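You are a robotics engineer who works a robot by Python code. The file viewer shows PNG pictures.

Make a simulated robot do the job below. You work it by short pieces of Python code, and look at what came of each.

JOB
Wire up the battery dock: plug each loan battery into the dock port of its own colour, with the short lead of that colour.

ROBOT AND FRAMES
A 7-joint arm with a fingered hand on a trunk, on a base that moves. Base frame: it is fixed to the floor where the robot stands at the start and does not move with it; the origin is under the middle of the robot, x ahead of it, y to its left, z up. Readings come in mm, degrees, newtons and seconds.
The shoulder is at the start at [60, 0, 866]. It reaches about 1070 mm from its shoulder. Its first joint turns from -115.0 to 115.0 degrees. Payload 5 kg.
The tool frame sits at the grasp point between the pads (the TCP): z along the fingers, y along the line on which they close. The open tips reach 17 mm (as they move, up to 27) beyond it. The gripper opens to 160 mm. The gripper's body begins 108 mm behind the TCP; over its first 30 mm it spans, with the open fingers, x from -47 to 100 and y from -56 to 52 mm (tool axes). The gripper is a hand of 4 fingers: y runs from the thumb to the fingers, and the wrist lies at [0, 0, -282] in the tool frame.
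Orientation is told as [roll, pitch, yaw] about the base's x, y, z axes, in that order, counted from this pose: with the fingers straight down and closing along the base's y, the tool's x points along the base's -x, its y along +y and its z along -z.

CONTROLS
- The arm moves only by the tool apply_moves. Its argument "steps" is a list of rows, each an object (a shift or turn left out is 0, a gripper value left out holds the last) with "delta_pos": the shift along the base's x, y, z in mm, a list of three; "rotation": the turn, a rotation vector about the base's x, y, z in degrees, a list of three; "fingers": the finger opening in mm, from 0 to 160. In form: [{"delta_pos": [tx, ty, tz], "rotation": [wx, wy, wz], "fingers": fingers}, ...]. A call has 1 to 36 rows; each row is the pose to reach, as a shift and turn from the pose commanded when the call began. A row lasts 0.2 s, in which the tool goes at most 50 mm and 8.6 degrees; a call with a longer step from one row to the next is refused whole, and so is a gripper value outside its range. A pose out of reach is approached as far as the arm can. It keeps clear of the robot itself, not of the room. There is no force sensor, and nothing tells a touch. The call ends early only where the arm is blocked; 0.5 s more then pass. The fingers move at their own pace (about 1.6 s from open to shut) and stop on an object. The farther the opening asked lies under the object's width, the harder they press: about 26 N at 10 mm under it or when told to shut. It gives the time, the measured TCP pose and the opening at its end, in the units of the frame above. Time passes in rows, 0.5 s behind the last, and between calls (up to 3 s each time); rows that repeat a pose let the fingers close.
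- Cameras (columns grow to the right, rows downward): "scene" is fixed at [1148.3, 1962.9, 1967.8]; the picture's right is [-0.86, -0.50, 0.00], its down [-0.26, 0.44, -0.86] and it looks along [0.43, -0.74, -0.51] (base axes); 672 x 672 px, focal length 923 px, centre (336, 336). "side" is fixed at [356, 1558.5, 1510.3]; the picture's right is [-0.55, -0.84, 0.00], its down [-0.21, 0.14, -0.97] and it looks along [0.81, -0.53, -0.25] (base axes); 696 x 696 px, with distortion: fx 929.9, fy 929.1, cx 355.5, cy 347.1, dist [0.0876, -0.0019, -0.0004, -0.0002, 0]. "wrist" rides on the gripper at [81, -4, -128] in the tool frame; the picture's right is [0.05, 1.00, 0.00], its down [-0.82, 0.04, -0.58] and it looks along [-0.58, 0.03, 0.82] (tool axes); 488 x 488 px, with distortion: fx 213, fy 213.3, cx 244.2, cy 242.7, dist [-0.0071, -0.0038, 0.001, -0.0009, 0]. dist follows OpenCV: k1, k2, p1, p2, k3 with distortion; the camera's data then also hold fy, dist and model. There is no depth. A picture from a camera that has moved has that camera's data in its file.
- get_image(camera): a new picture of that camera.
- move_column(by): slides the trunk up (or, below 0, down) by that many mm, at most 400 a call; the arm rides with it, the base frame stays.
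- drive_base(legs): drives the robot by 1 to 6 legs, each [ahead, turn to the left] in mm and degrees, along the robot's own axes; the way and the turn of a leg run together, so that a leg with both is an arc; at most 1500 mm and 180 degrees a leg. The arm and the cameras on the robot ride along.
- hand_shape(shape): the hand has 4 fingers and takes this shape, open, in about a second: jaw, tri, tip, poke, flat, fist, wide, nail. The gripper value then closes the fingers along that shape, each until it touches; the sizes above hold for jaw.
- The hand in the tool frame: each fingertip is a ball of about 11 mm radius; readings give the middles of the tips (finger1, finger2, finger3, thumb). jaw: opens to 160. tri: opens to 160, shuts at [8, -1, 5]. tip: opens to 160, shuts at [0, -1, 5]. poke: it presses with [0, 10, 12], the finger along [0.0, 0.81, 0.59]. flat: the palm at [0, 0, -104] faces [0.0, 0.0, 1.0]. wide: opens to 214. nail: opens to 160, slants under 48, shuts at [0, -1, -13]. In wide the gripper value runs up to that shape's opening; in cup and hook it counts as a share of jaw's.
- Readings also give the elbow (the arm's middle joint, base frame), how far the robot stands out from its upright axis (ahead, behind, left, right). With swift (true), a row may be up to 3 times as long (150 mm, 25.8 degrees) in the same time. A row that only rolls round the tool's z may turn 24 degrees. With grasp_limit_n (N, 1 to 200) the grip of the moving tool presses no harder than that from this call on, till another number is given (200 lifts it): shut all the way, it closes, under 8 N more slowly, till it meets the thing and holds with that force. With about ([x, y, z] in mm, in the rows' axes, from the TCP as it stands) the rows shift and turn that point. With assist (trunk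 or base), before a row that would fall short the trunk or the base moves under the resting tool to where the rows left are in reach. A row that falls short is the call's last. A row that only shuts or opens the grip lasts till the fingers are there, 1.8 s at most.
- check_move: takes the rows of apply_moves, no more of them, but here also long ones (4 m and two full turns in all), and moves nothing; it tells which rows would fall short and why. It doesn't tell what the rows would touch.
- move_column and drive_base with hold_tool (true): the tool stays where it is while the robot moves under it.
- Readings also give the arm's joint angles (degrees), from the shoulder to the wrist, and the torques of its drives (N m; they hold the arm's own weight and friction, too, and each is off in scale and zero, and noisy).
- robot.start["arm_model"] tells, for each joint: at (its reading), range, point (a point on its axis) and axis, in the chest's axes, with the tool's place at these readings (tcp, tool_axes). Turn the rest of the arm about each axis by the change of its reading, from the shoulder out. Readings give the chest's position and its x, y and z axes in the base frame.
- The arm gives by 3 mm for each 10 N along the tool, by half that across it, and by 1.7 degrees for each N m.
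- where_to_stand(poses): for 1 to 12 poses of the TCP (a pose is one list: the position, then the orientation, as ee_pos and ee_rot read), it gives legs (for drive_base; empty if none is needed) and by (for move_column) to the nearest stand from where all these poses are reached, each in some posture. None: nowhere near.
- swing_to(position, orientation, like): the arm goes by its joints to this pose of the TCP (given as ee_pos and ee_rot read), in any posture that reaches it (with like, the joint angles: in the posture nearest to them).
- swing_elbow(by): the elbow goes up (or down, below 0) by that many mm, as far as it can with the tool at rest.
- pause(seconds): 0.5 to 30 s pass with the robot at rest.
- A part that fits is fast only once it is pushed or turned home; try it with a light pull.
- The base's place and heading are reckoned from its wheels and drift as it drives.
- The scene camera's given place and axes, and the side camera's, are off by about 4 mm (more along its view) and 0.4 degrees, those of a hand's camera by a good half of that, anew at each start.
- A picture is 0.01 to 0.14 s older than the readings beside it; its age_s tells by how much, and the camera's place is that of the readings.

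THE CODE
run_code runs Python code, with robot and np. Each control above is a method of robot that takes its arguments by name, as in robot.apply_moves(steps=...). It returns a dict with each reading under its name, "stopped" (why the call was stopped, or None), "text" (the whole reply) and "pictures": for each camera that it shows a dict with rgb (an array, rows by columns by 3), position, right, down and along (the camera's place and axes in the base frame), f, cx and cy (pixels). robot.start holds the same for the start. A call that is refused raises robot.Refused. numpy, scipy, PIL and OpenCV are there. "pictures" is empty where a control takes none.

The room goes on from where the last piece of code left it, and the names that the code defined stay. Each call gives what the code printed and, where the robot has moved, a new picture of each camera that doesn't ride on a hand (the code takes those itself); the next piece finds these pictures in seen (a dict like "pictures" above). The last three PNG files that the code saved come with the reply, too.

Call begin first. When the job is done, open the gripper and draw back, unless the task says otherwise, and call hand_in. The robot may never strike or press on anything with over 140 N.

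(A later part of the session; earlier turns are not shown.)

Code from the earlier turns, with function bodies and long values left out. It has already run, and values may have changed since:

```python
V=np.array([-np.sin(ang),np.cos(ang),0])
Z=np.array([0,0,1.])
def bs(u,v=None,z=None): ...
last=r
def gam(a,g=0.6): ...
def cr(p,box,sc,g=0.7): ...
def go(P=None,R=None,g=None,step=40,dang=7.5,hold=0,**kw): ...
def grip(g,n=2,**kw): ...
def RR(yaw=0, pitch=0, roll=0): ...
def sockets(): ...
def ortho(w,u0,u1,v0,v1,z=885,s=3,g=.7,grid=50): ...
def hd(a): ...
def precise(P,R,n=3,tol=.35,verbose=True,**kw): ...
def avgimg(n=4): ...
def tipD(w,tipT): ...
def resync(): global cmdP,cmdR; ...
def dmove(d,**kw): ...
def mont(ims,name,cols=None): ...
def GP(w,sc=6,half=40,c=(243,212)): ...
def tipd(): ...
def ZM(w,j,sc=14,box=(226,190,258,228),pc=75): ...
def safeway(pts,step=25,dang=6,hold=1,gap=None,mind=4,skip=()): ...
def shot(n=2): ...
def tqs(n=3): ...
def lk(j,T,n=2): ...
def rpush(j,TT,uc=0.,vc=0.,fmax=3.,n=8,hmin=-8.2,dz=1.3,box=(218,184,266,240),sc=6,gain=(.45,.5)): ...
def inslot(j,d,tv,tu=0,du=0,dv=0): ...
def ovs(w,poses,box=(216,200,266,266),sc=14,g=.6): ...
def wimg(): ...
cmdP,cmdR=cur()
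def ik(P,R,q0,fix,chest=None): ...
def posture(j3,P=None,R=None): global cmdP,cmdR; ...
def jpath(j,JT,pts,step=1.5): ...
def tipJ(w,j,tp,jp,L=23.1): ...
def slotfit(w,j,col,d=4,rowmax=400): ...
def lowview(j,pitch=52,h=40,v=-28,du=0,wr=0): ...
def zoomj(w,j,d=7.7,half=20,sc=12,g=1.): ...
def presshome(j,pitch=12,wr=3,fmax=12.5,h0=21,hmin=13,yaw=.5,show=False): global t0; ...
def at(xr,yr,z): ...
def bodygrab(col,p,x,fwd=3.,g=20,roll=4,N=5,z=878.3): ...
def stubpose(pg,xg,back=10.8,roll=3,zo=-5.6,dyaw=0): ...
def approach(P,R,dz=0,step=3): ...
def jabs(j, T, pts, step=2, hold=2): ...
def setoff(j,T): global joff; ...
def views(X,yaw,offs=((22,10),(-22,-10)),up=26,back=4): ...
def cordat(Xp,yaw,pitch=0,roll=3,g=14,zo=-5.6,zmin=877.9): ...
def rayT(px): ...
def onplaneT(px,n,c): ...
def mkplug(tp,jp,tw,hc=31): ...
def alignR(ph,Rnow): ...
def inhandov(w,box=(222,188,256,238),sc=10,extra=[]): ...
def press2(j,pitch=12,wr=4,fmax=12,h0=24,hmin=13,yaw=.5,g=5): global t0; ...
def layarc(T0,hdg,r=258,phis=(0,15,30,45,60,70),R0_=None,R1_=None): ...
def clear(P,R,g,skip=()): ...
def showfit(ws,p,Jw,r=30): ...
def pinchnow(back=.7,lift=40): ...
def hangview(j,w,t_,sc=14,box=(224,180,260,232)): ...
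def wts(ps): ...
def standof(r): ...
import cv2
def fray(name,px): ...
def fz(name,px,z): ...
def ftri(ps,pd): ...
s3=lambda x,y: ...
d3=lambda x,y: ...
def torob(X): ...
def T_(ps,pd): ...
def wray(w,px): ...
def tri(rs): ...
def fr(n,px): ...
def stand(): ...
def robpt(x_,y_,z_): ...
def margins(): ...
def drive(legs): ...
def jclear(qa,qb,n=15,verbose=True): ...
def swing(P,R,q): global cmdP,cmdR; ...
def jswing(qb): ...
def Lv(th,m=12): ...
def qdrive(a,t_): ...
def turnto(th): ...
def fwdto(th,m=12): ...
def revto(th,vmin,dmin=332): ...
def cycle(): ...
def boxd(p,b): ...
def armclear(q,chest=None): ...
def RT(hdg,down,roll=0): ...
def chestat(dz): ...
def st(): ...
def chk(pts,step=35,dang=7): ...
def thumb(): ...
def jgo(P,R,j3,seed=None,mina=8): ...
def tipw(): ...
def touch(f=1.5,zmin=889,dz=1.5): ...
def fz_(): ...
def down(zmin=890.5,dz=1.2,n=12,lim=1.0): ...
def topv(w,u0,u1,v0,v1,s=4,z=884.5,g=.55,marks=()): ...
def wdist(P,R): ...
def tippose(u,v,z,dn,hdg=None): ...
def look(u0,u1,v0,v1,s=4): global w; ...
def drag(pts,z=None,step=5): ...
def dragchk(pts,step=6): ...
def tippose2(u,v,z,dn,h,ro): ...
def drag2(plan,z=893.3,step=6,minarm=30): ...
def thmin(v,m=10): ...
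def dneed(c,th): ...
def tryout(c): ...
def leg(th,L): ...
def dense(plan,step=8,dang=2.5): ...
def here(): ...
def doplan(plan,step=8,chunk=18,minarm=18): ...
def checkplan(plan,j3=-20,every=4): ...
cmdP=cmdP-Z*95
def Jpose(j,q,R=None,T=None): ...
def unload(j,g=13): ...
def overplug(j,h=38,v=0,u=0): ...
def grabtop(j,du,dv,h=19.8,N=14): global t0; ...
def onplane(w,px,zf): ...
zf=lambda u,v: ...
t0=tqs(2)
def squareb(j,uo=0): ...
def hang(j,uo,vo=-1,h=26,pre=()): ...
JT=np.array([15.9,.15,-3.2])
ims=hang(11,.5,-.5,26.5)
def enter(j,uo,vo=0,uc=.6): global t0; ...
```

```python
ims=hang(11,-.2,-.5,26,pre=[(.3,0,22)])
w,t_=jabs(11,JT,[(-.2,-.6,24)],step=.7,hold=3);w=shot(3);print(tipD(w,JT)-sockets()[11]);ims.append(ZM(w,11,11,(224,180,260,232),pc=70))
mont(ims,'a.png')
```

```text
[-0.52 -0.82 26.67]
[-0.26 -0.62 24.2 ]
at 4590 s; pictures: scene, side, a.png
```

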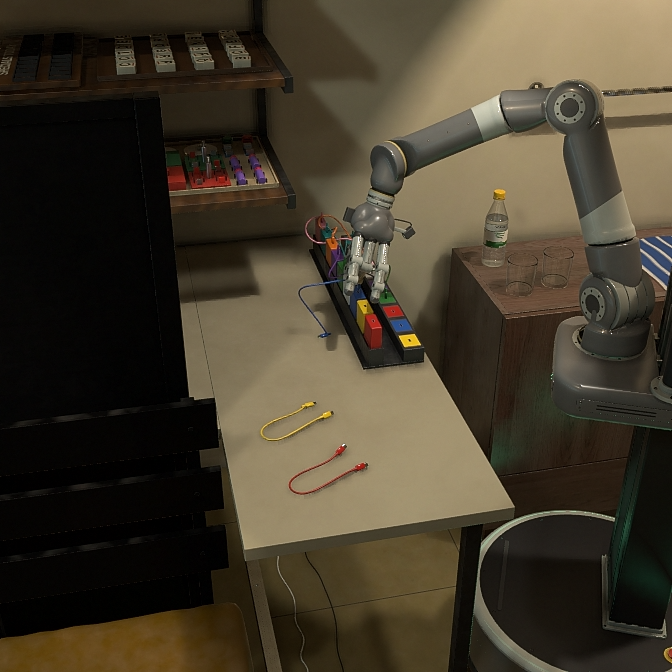

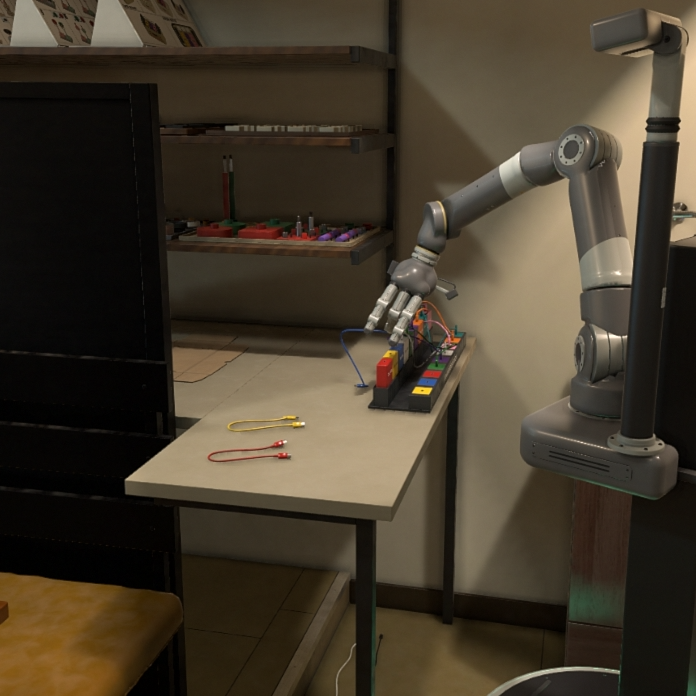

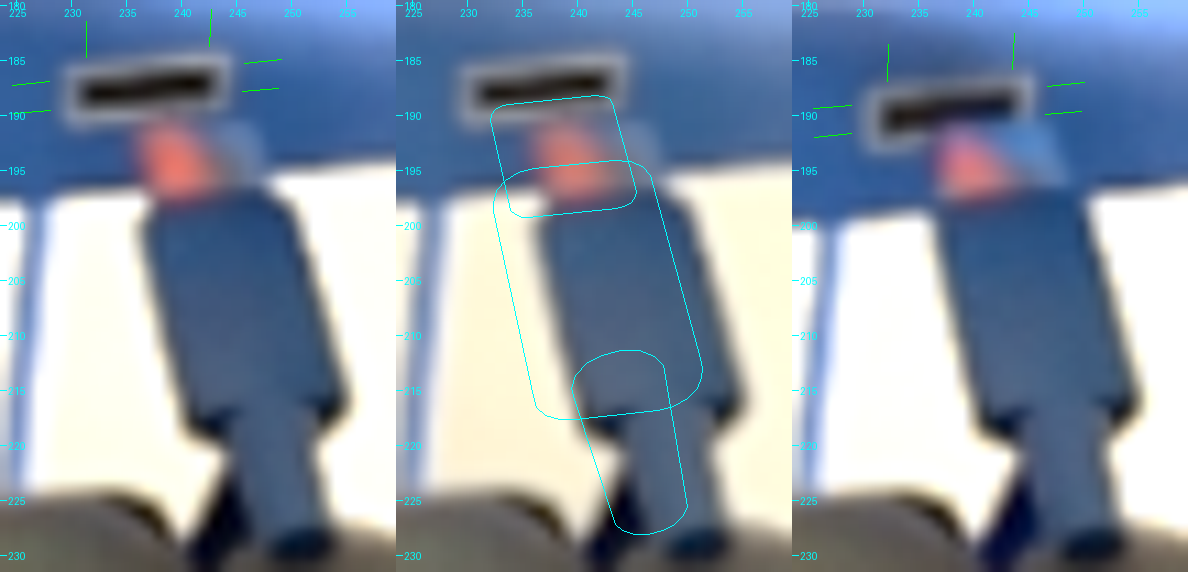

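```python
w,t_=jabs(11,JT,[(-.2,-.6,27)],step=1,hold=1)
JT=np.array([15.6,3.5,-5.9])
ims=hang(11,0,-.6,28)[:1]+hang(11,0,-.6,25.5)
mont(ims,'a.png')
```

```text
[-0.65 -0.46 27.74]
[-0.19 -1.09 25.15]
at 4594 s; pictures: scene, side, a.png
```

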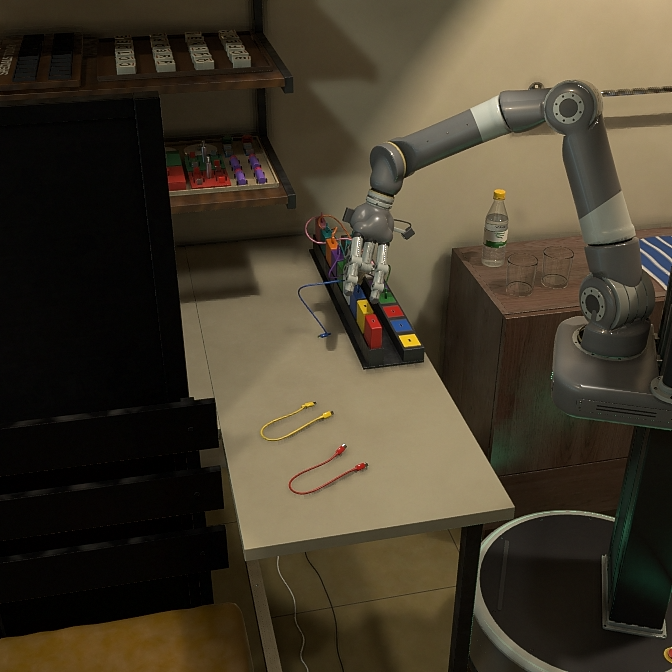

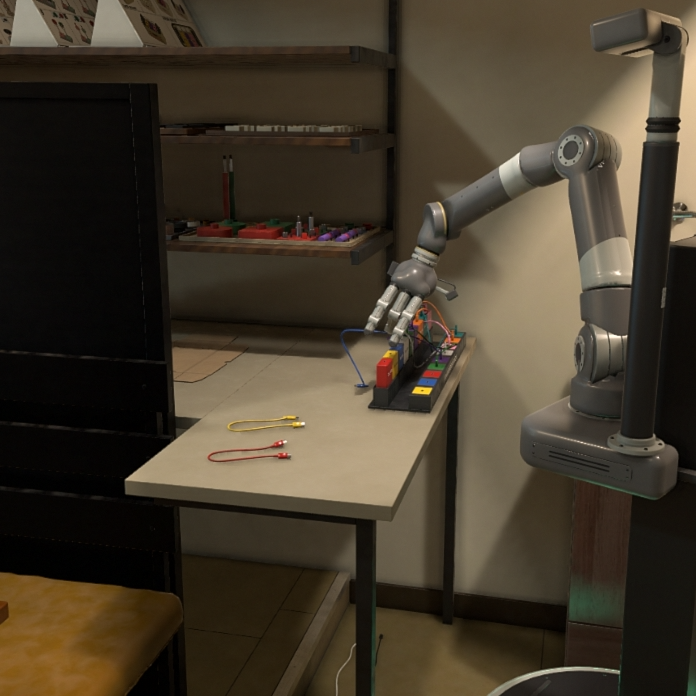

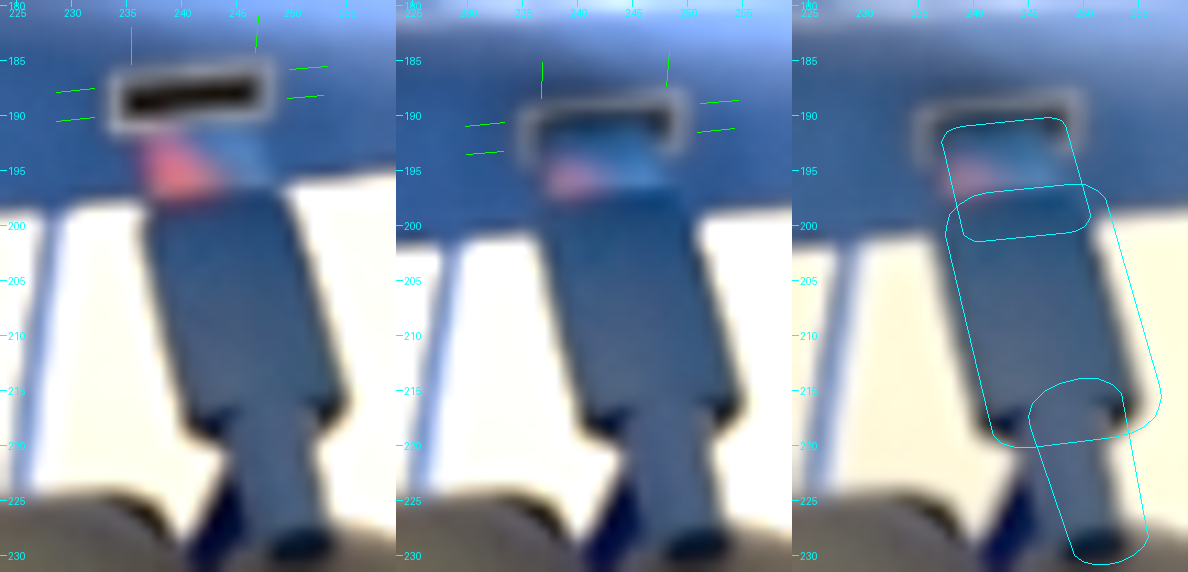

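```python
ims=[]
for q_ in ((-.6,-.6,25),(-.6,-.6,23.3),(-.6,-.4,22.2),(-.6,1.2,21.3),(-.6,.4,20.3)):
    w,t_=jabs(11,JT,[q_],step=.6,hold=3);w=shot(3);print(tipD(w,JT)-sockets()[11]);ims.append(ZM(w,11,10,(226,182,262,232),pc=70))
mont(ims,'a.png')
```

```text
[-1.13 -0.71 24.84]
[-0.98 -0.71 23.71]
[-0.93 -0.72 22.72]
[-1.46  0.76 21.29]
[-0.91  0.01 20.37]
at 4602 s; pictures: scene, side, a.png
```

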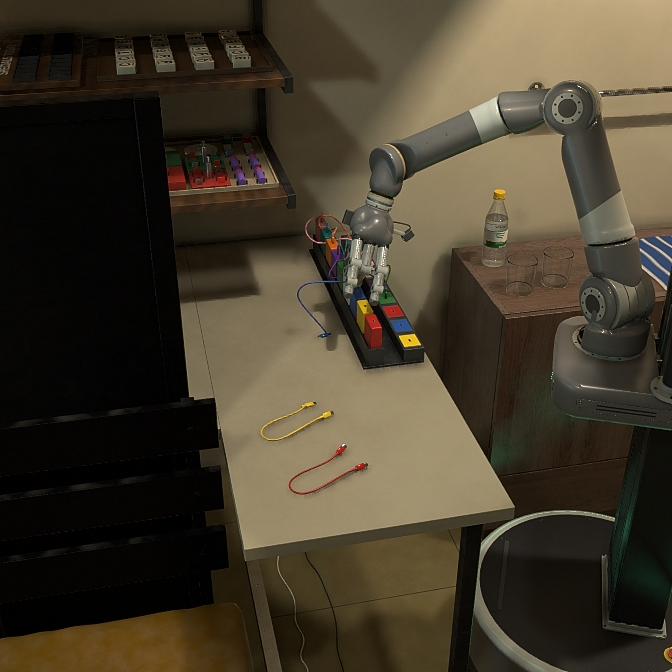

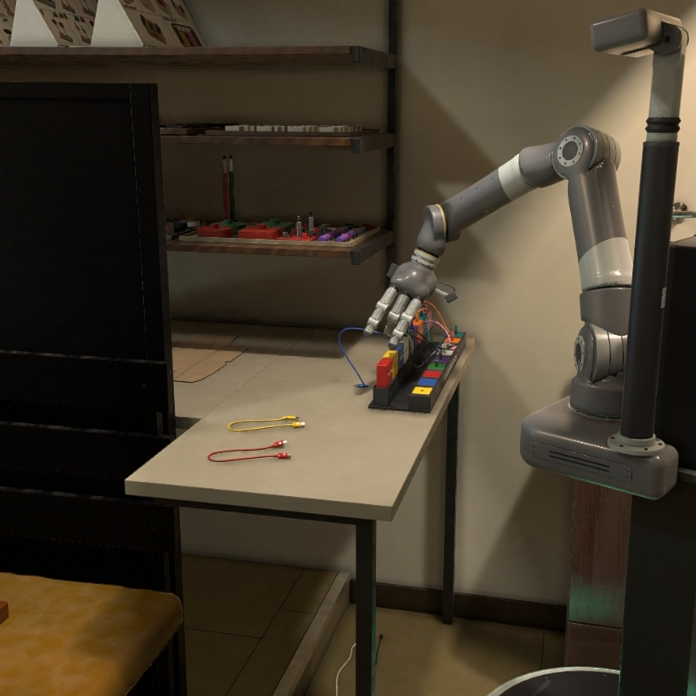

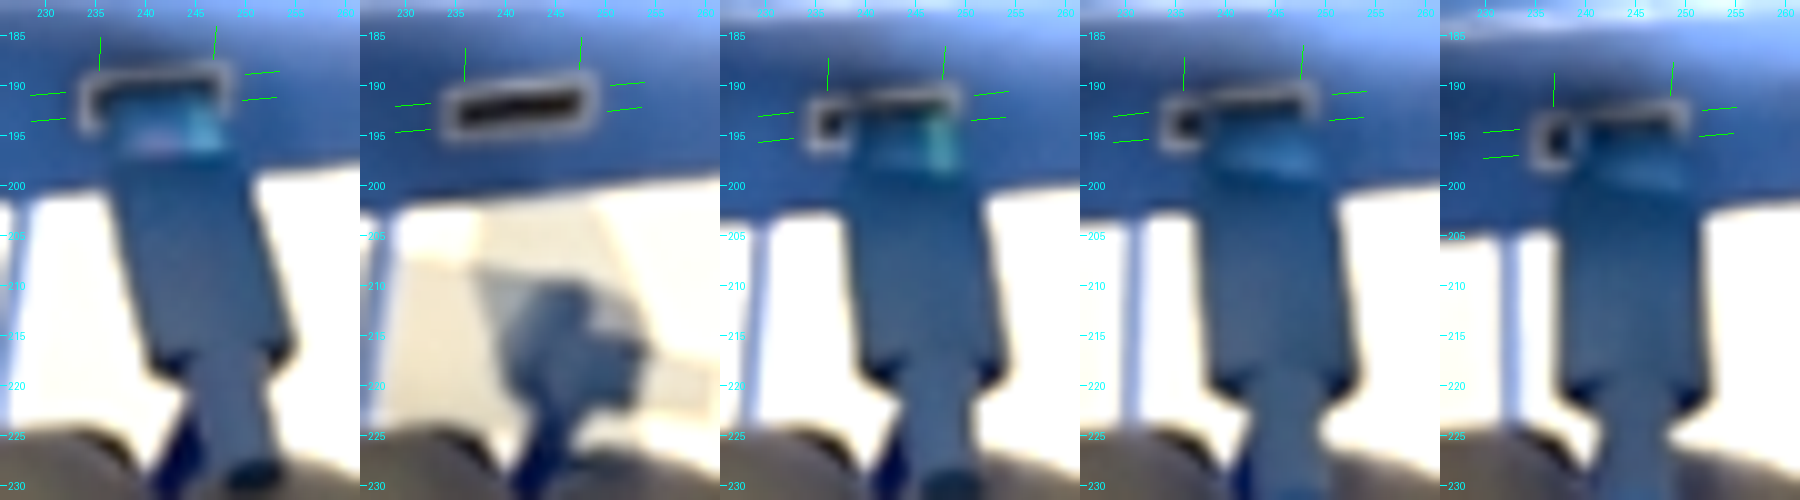

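```python
ims=hang(11,-.3,-.6,27,pre=[(-.6,0,23)])
w=shot(4);ims.append(ZM(w,11,11,(224,180,260,232),pc=70));print(tipd())
mont(ims,'a.png')
```

```text
[-0.96 -0.9  27.21]
18.799999999999997
at 4605 s; pictures: scene, side, a.png
```

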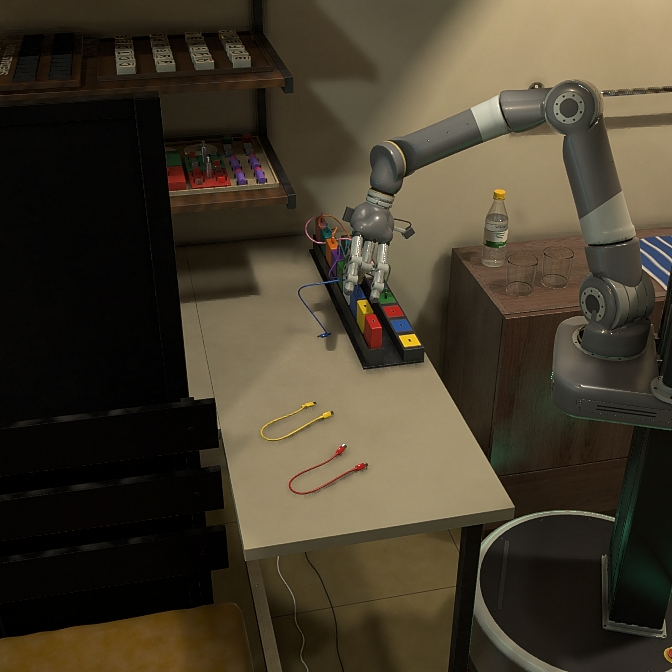

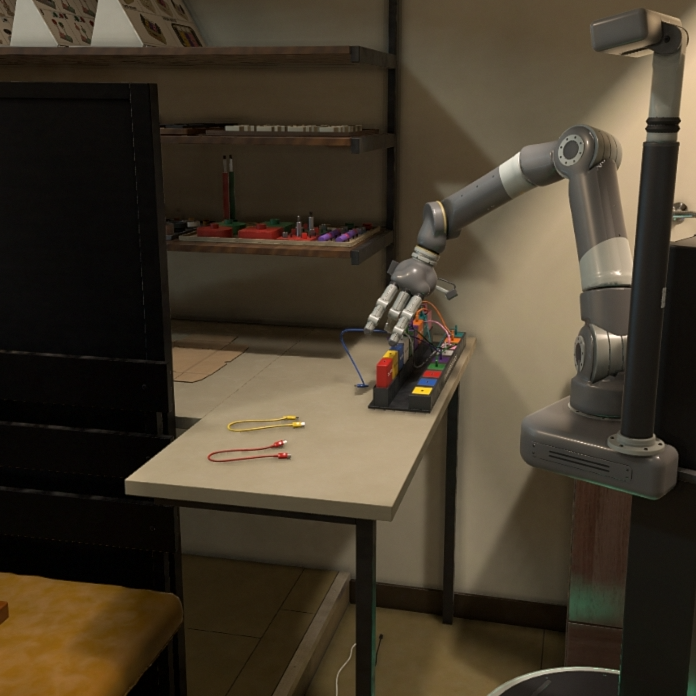

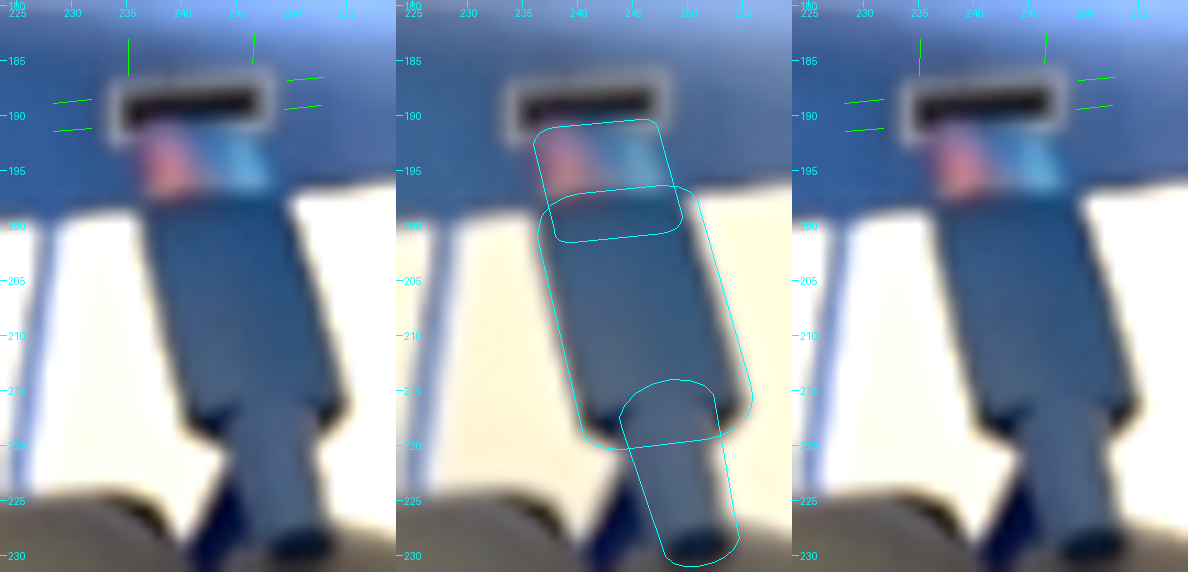

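```python
w,t_=jabs(11,JT,[(-.4,-20,27),(-.4,-20,18),(-.4,-8,17.5),(-.4,1,20),(-.4,0,23),(-.4,-.8,26)],step=1.5,hold=5)
ims=[]
for q_ in ((-.4,-.8,25),(-.4,-.8,23.6),(-.4,-.6,22.6),(-.4,.6,21.8),(-.4,.2,20.8)):
    w,t_=jabs(11,JT,[q_],step=.5,hold=3);w=shot(3);print(tipD(w,JT)-sockets()[11]);ims.append(ZM(w,11,10,(226,182,262,232),pc=70))
mont(ims,'a.png')
```

```text
[-0.25 -0.92 25.47]
[-1.08 -0.5  23.21]
[-1.13 -0.48 22.16]
[-0.74  0.64 21.99]
[-0.75  0.65 20.91]
at 4621 s; pictures: scene, side, a.png
```

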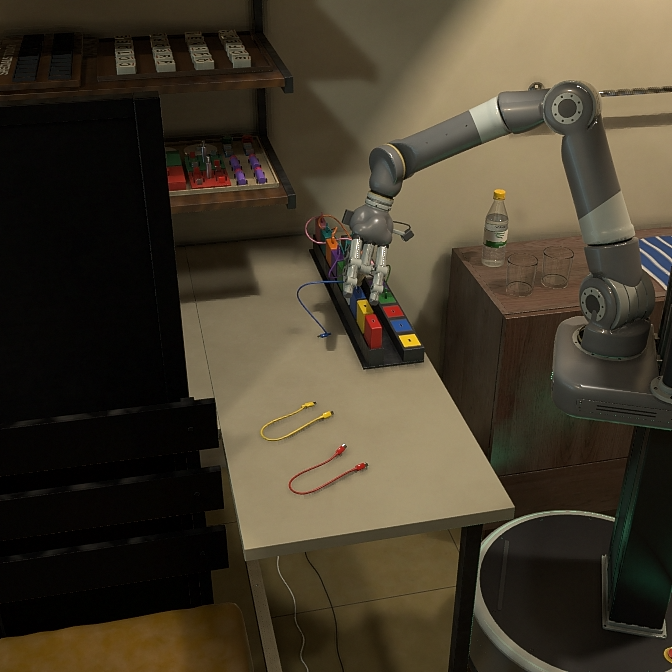

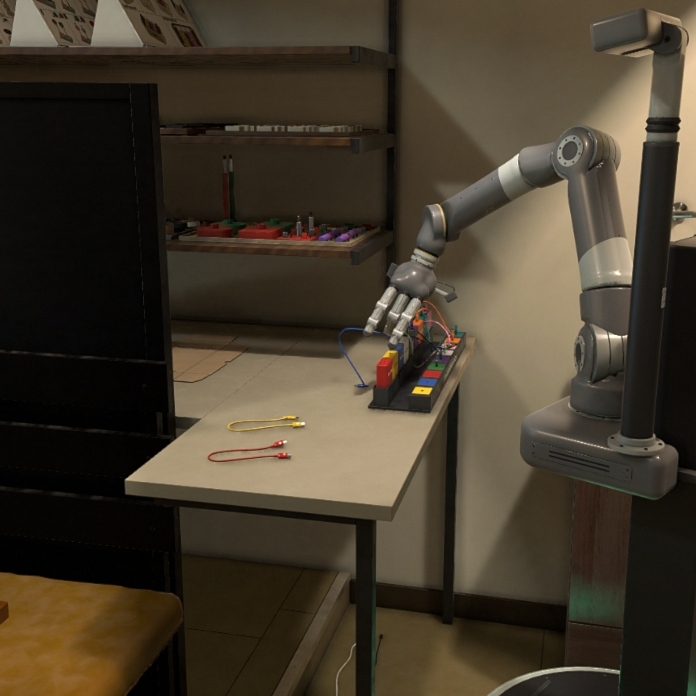

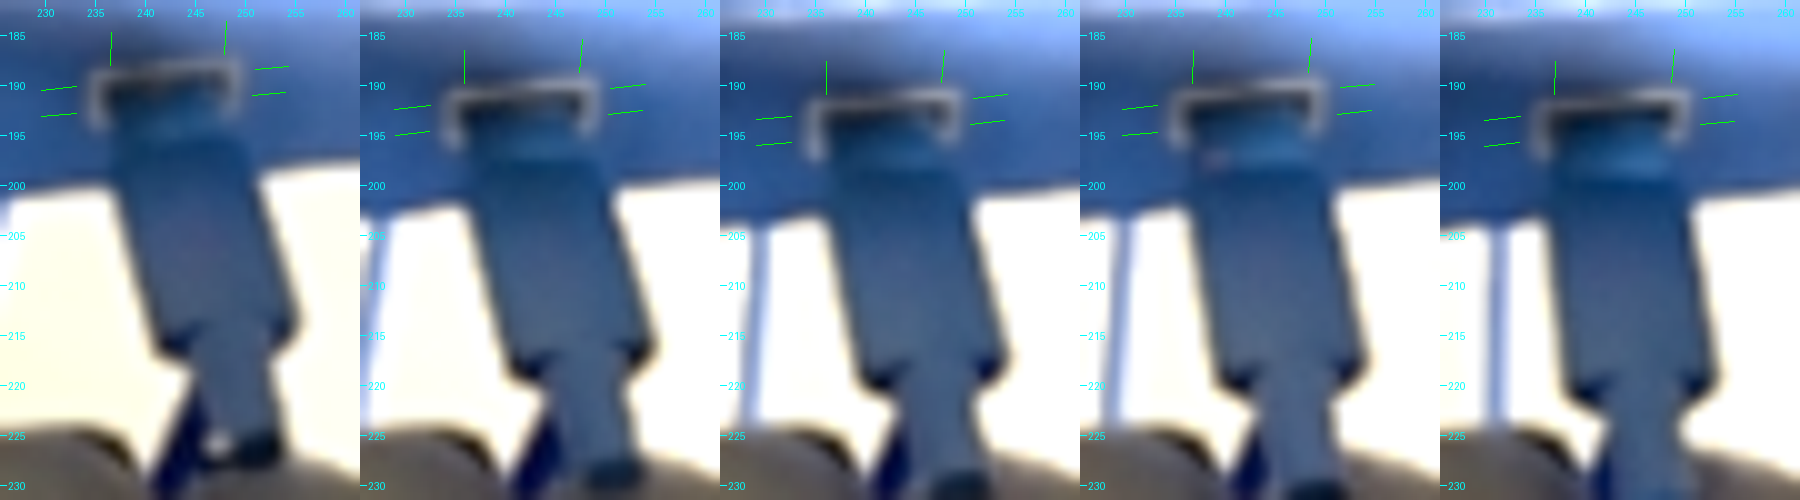

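```python
w,t_=jabs(11,JT,[(-.4,-.5,24),(-.4,-1.5,28),(-.4,-2.4,28)],step=1,hold=5)
ims=[]
for q_ in ((-.4,-2.4,27),(-.4,-2.4,25.3),(-.4,-2.4,24),(-.4,-1.6,22.8),(-.4,-1.2,21.5)):
    w,t_=jabs(11,JT,[q_],step=.5,hold=3);w=shot(3);print(tipD(w,JT)-sockets()[11]);ims.append(ZM(w,11,10,(226,182,262,232),pc=70))
mont(ims,'a.png')
```

```text
[-0.98 -2.11 26.8 ]
[-1.1  -2.92 25.73]
[-0.38 -2.59 24.12]
[-0.16 -1.81 23.2 ]
[-0.57 -1.58 21.4 ]
at 4631 s; pictures: scene, side, a.png
```

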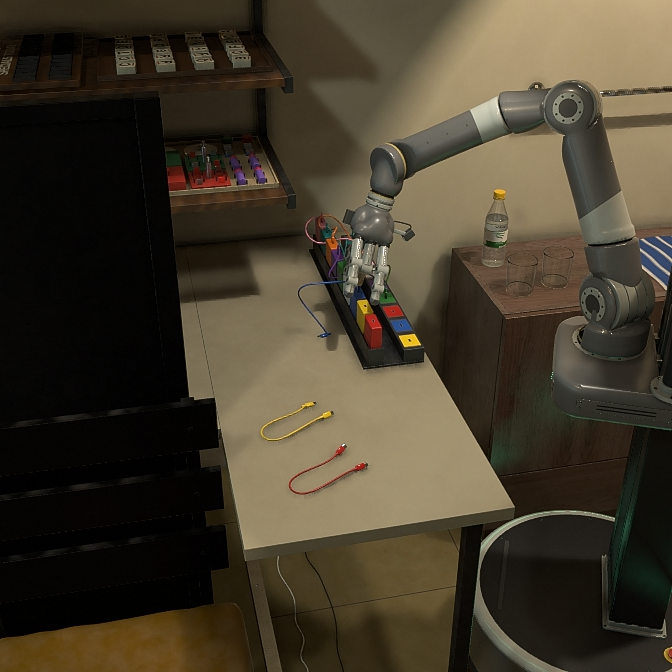

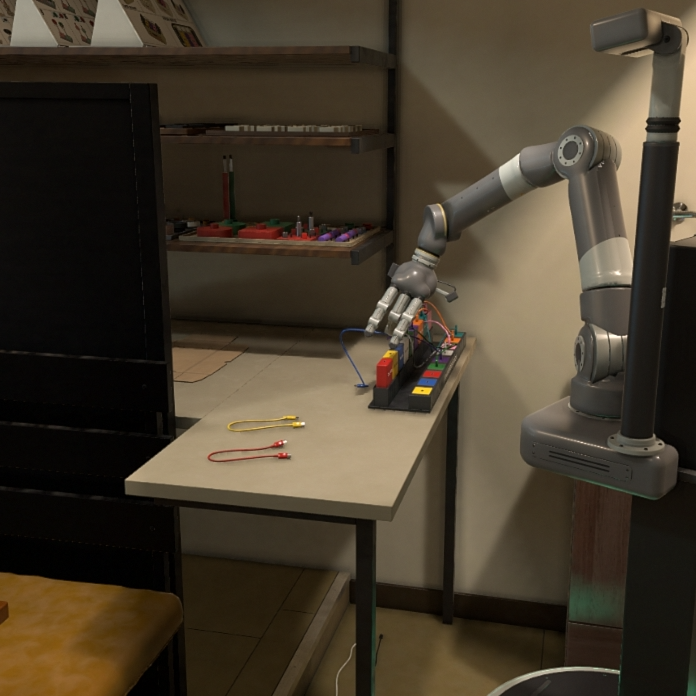

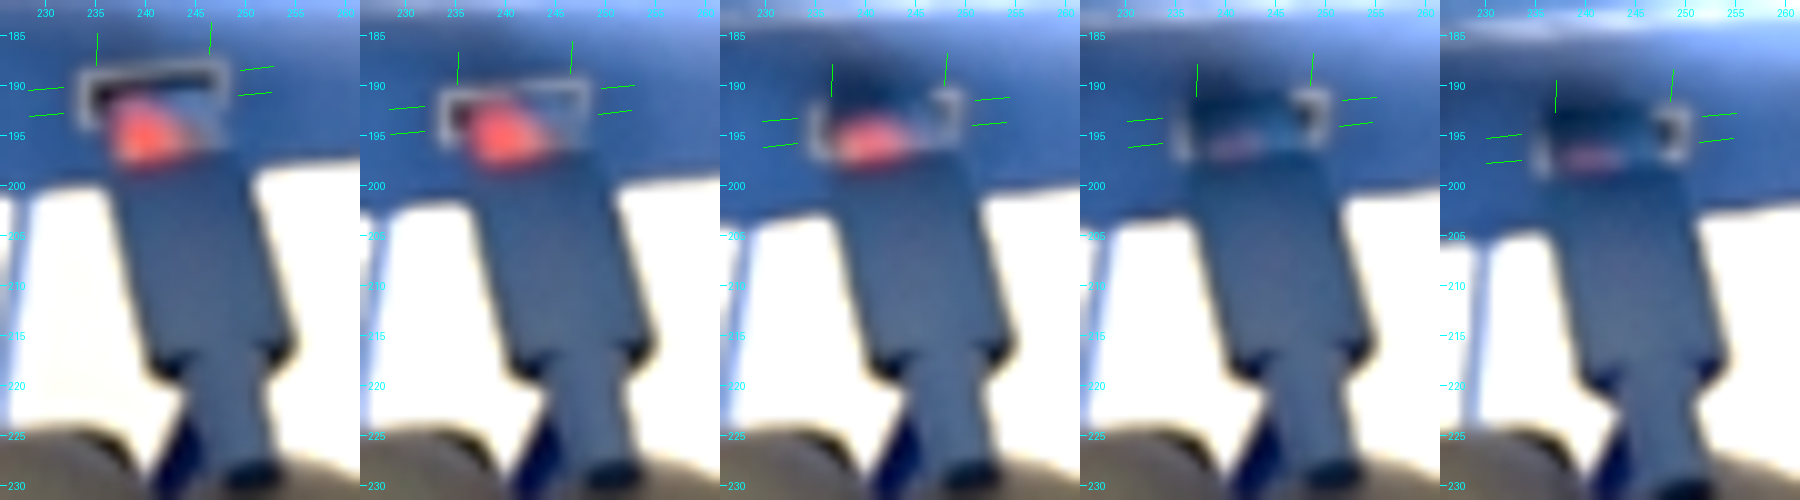

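```python
def fine(j,tgt,tol=.22,n=6):
    for it in range(n):
        w,t_=lk(j,JT,2);e=np.array(tgt)-t_
        if np.abs(e[:2]).max()<tol and abs(e[2])<.6:break
        dmove(e*.6)
    return w,t_
w,t_=jabs(11,JT,[(-.4,-1,24),(-.4,-.7,26.5)],step=1,hold=6)
ims=[]
for q_ in ((-.85,-.6,24.8),(-.85,-.6,23.7)):
    w,t_=fine(11,q_);print(t_);ims.append(ZM(shot(2),11,10,(226,182,262,232),pc=70))
for k in range(3):
    e=np.array([-.85,-.3,0])-t_;dmove([e[0]*.4,e[1]*.4,-1.]);w,t_=lk(11,JT,3);print(t_);ims.append(ZM(w,11,10,(226,182,262,232),pc=70))
mont(ims,'a.png')
```

```text
[-0.85  0.28 23.87]
[-1.04 -0.67 23.64]
[-1.07 -0.72 23.7 ]
[-0.81 -0.48 22.46]
[-0.95 -0.61 21.52]
at 4642 s; pictures: scene, side, a.png
```

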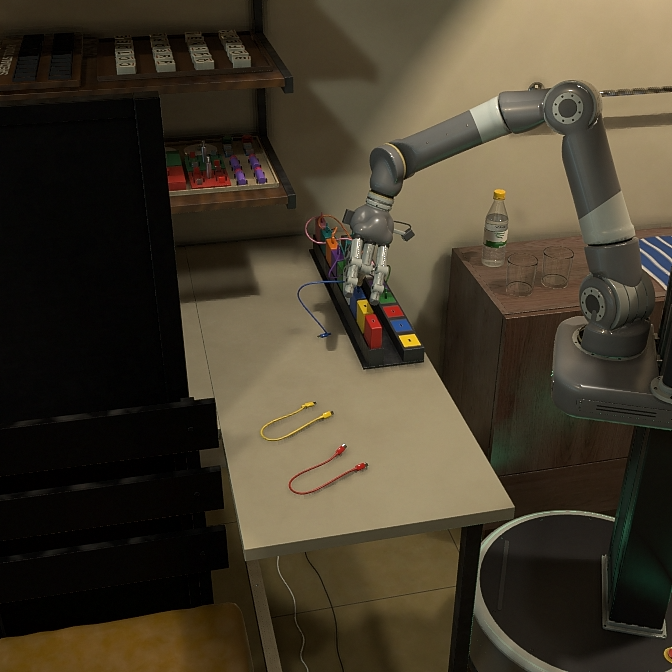

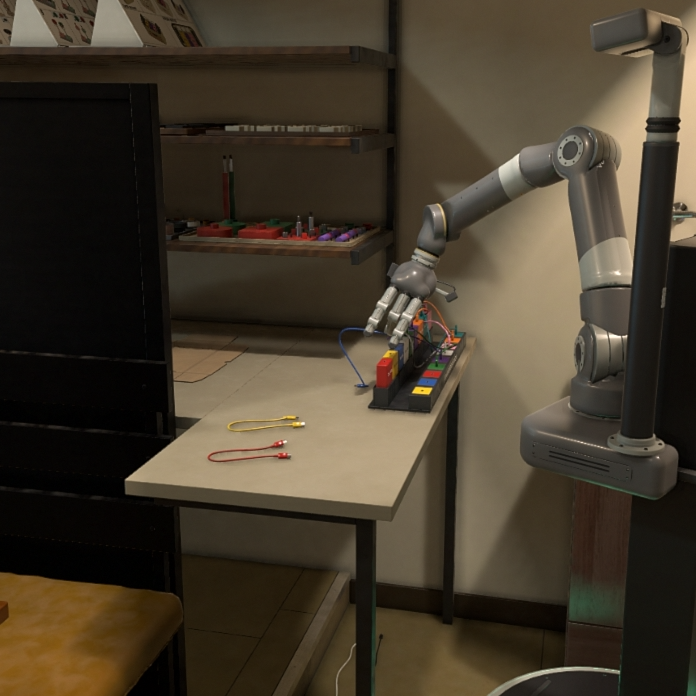

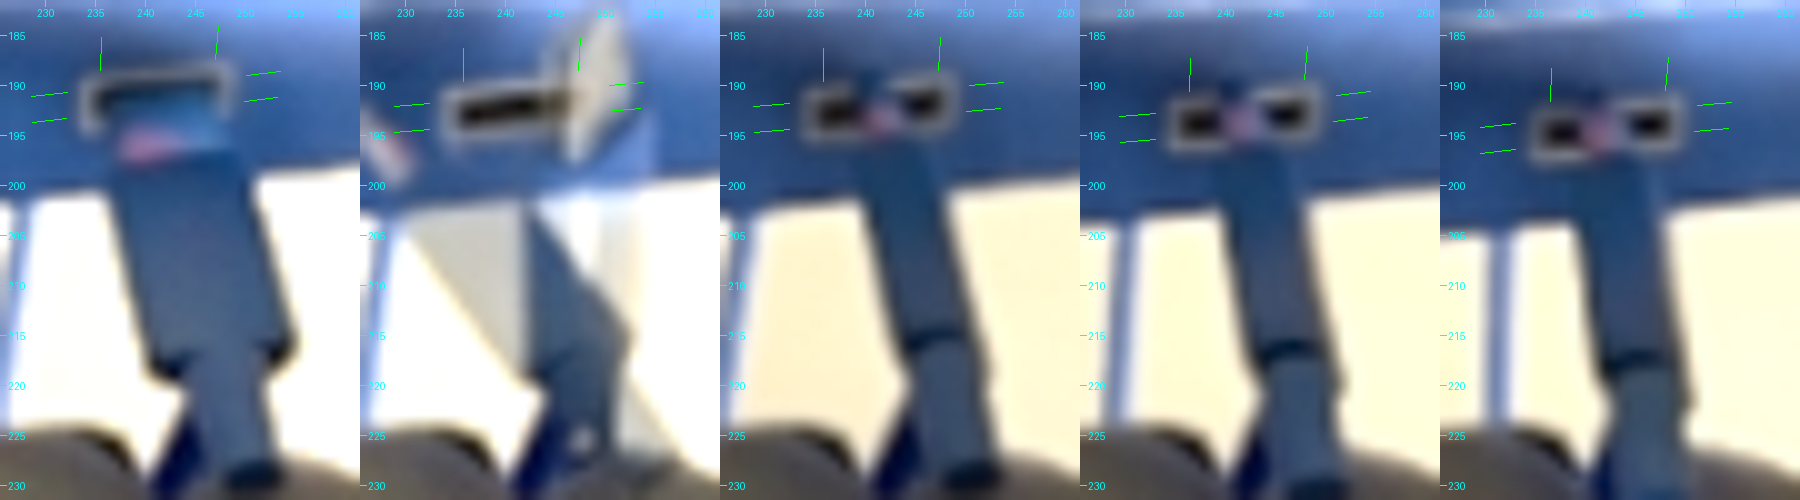

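```python
w,t_=jabs(11,JT,[(-.4,-.6,27),(-.4,-22,27),(-.4,-22,17)],step=2,hold=3);ims=[cr(w['rgb'],(205,165,285,245),4,.6)]
w,t_=jabs(11,JT,[(-.4,-12,16.5),(-.4,-6,17)],step=1.2,hold=3);ims.append(cr(w['rgb'],(205,165,285,245),4,.6))
w,t_=jabs(11,JT,[(-.4,2,19.5)],step=1.2,hold=2);ims.append(cr(w['rgb'],(205,165,285,245),4,.6))
ims+=hang(11,-.4,-.7,27,pre=[(-.4,0,23)])
mont(ims,'a.png')
```

```text
[-0.34 -1.29 26.68]
at 4655 s; pictures: scene, side, a.png
```

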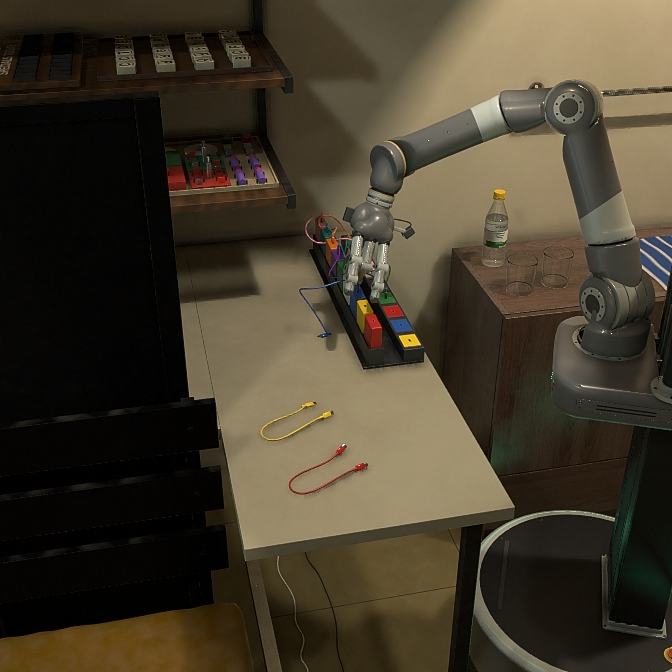

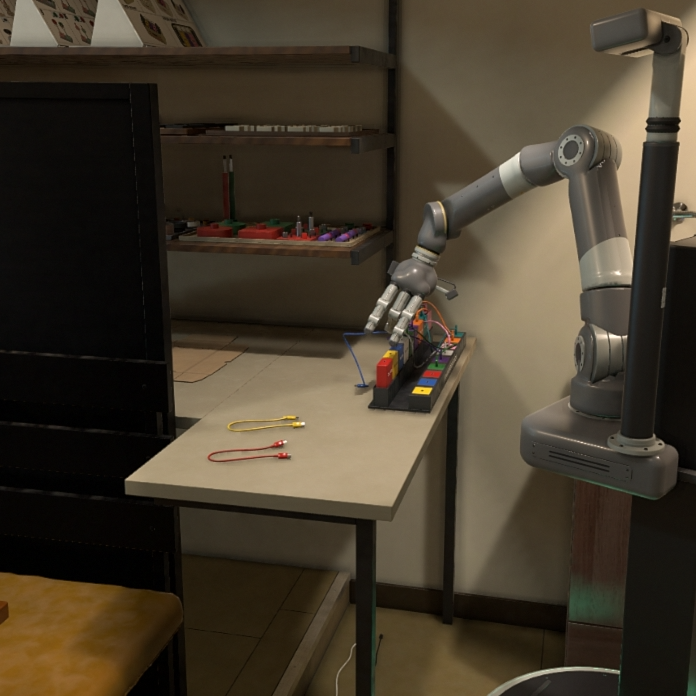

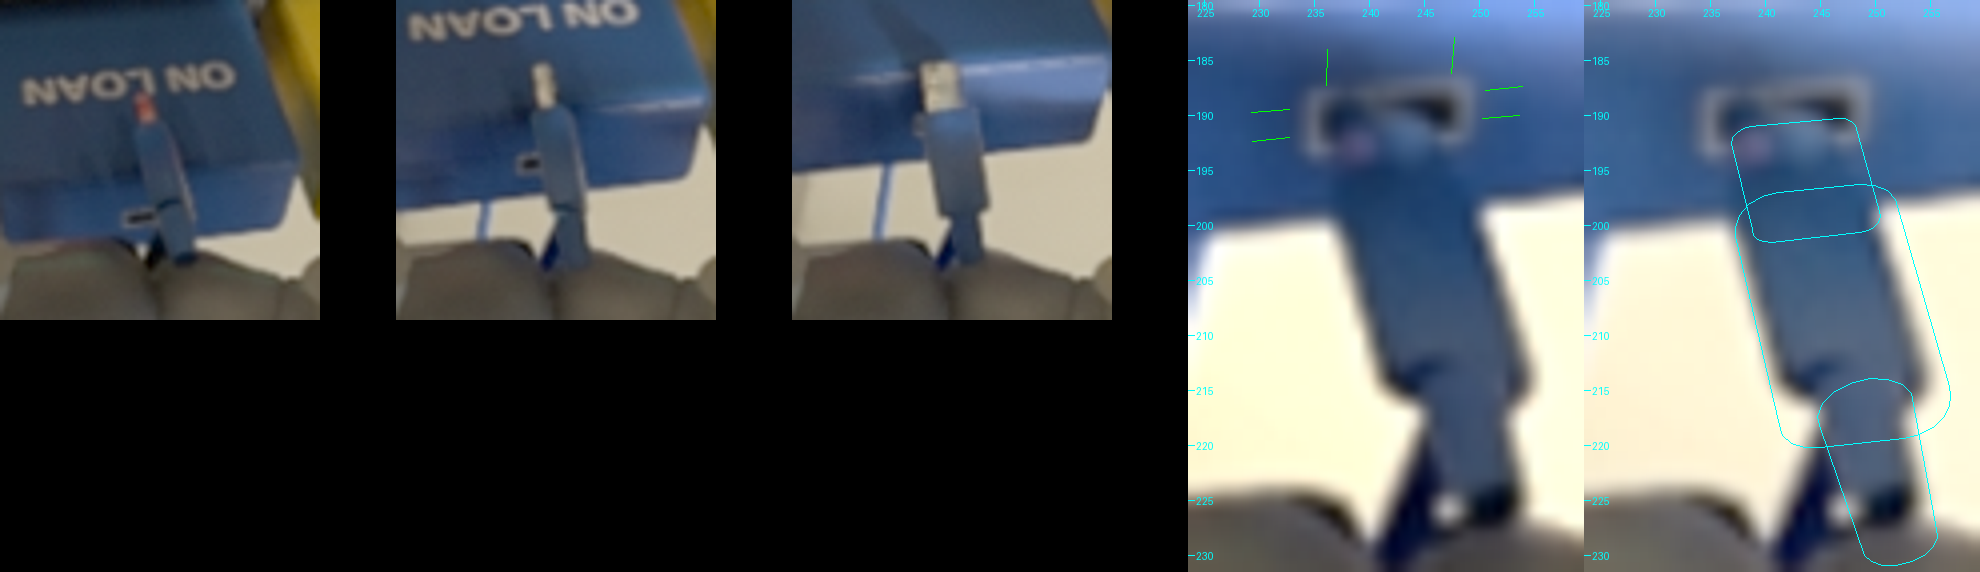

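```python
def laydown(u,v,yaw,roll=5):
    R=RR(yaw,0,roll);b=hd(yaw+90)
    P=bs(u,v,880.3)
    safeway([(P-b*26+Z*28,R),(P-b*18+Z*18,R),(P-b*8+Z*7,R),(P,R)],step=4,dang=3,hold=2)
    i0=GP(wimg(),5,48);grip(5,3,grasp_limit_n=200);grip(14,3);go(cmdP+Z*28,step=6,hold=2);return i0
safeway([(cmdP+Z*25,cmdR),(bs(1085,1780,1030),RR(-3,15,8)),(bs(1050,1850,965),RR(-8,4,5)),(bs(1042,1865,925),RR(-10,0,5))],step=10,dang=4,hold=2)
i0=laydown(1045,1895,-10)
w=avgimg(3);mont([i0,topv(w,960,1140,1800,1960,s=5,g=.7)],'a.png')
```

```text
min dock ('plug12', 19.3, [0, -33, -13]) [1107.5  1722.54 1015.63] furn ('bracket', 74.3, [-20, -26, -145]) [1078.64 1792.73 1018.18]
min dock ('bats', 64.0, [88, -4, -137]) [1041.87 1877.27  898.3 ] furn ('shelf1', 92.1, [0, 0, -290]) [1045.  1895.   880.3]
at 4668 s; pictures: scene, side, a.png
```

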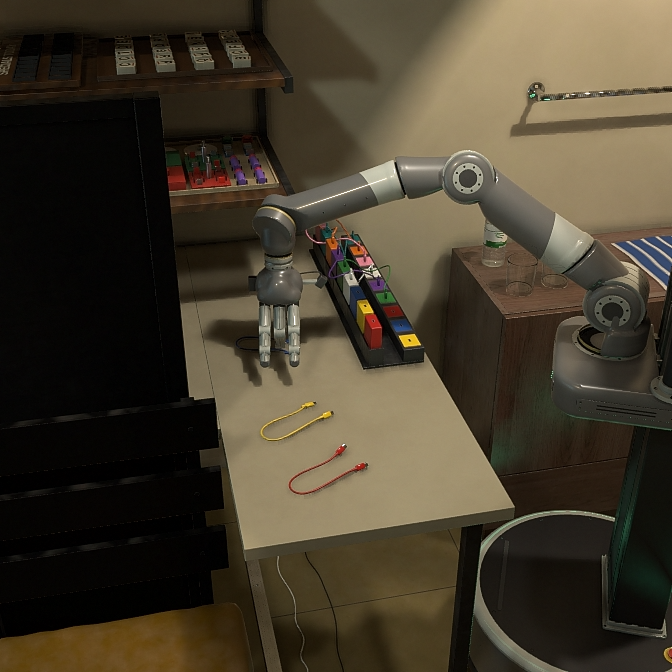

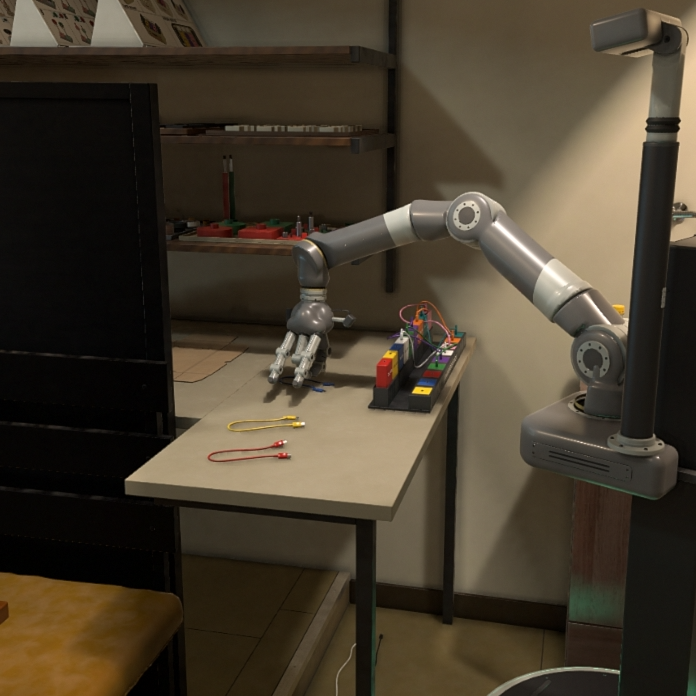

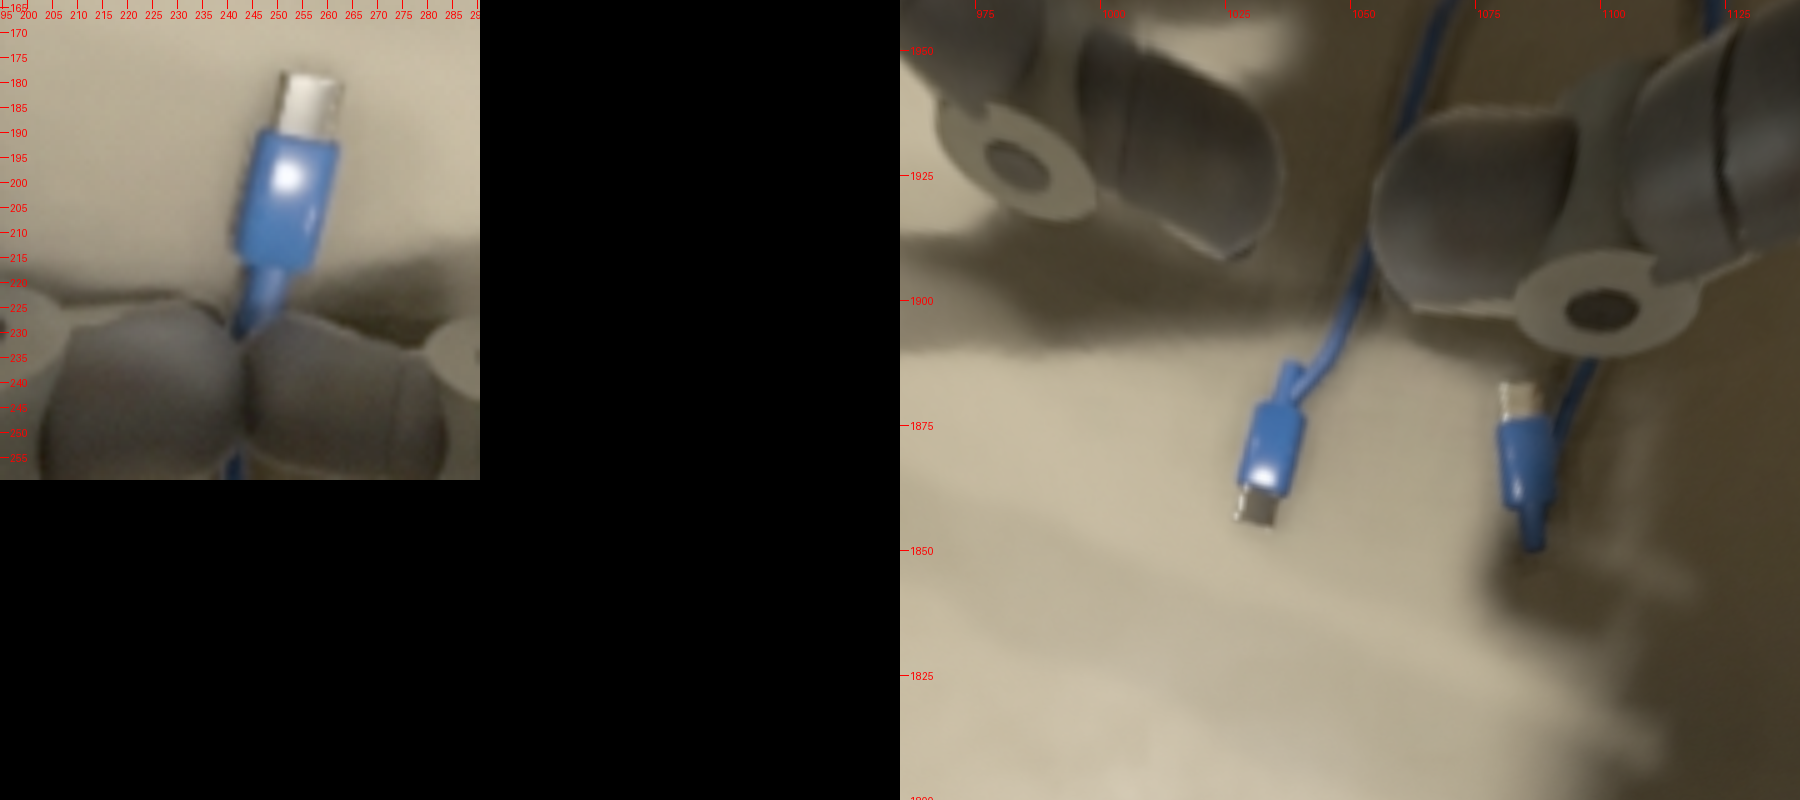

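```python
import time,inspect
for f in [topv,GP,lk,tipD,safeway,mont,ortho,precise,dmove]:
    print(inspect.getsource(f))
w=avgimg(4)
im=topv(w,990,1150,1820,1980,6,.7)
print(type(im))
```

```text
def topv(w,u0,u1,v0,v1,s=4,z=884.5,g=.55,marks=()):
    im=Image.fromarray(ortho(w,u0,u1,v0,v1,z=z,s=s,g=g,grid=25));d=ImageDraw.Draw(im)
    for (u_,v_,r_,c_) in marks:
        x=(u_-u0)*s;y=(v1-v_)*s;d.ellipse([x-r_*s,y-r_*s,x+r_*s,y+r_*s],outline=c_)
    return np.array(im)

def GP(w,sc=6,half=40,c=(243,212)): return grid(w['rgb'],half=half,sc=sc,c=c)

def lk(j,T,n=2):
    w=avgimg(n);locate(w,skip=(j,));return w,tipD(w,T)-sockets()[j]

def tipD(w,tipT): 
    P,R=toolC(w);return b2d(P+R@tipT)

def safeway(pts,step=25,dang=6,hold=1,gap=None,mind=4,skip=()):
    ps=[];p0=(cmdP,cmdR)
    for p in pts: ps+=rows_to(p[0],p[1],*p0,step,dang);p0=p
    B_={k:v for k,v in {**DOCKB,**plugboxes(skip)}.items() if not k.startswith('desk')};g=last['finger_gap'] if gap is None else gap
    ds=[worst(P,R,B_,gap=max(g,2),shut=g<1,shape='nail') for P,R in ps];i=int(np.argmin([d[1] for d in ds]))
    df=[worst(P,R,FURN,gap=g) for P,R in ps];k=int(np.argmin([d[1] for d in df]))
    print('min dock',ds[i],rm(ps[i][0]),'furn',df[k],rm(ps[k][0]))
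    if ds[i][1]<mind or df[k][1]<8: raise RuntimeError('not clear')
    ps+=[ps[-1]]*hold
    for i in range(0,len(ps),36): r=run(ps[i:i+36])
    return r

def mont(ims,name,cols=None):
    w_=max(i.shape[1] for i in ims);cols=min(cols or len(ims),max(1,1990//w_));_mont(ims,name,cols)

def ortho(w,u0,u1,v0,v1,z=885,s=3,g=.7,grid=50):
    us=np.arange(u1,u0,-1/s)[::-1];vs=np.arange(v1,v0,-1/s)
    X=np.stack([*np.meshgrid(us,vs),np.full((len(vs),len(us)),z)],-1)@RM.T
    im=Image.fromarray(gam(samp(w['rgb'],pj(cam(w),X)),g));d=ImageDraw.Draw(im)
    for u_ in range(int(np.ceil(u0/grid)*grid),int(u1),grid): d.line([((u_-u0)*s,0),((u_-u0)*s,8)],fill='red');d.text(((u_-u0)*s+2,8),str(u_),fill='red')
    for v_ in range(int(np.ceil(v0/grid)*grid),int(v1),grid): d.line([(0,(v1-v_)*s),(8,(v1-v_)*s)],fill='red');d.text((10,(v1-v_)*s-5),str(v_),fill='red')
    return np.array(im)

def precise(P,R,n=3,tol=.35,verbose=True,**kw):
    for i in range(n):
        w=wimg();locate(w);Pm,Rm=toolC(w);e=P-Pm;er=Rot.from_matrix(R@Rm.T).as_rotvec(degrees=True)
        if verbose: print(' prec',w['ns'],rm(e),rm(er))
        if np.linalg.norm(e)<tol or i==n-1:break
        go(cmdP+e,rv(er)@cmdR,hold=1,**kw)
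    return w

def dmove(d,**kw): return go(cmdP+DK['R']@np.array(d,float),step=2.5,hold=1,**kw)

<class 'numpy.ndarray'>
at 4668 s; pictures: none, as the robot has not moved
```

```python
mont([im,cv2.resize(gam(w['rgb'],.7),None,fx=2,fy=2)],'a.png')
```

```text
at 4668 s; pictures: a.png
```

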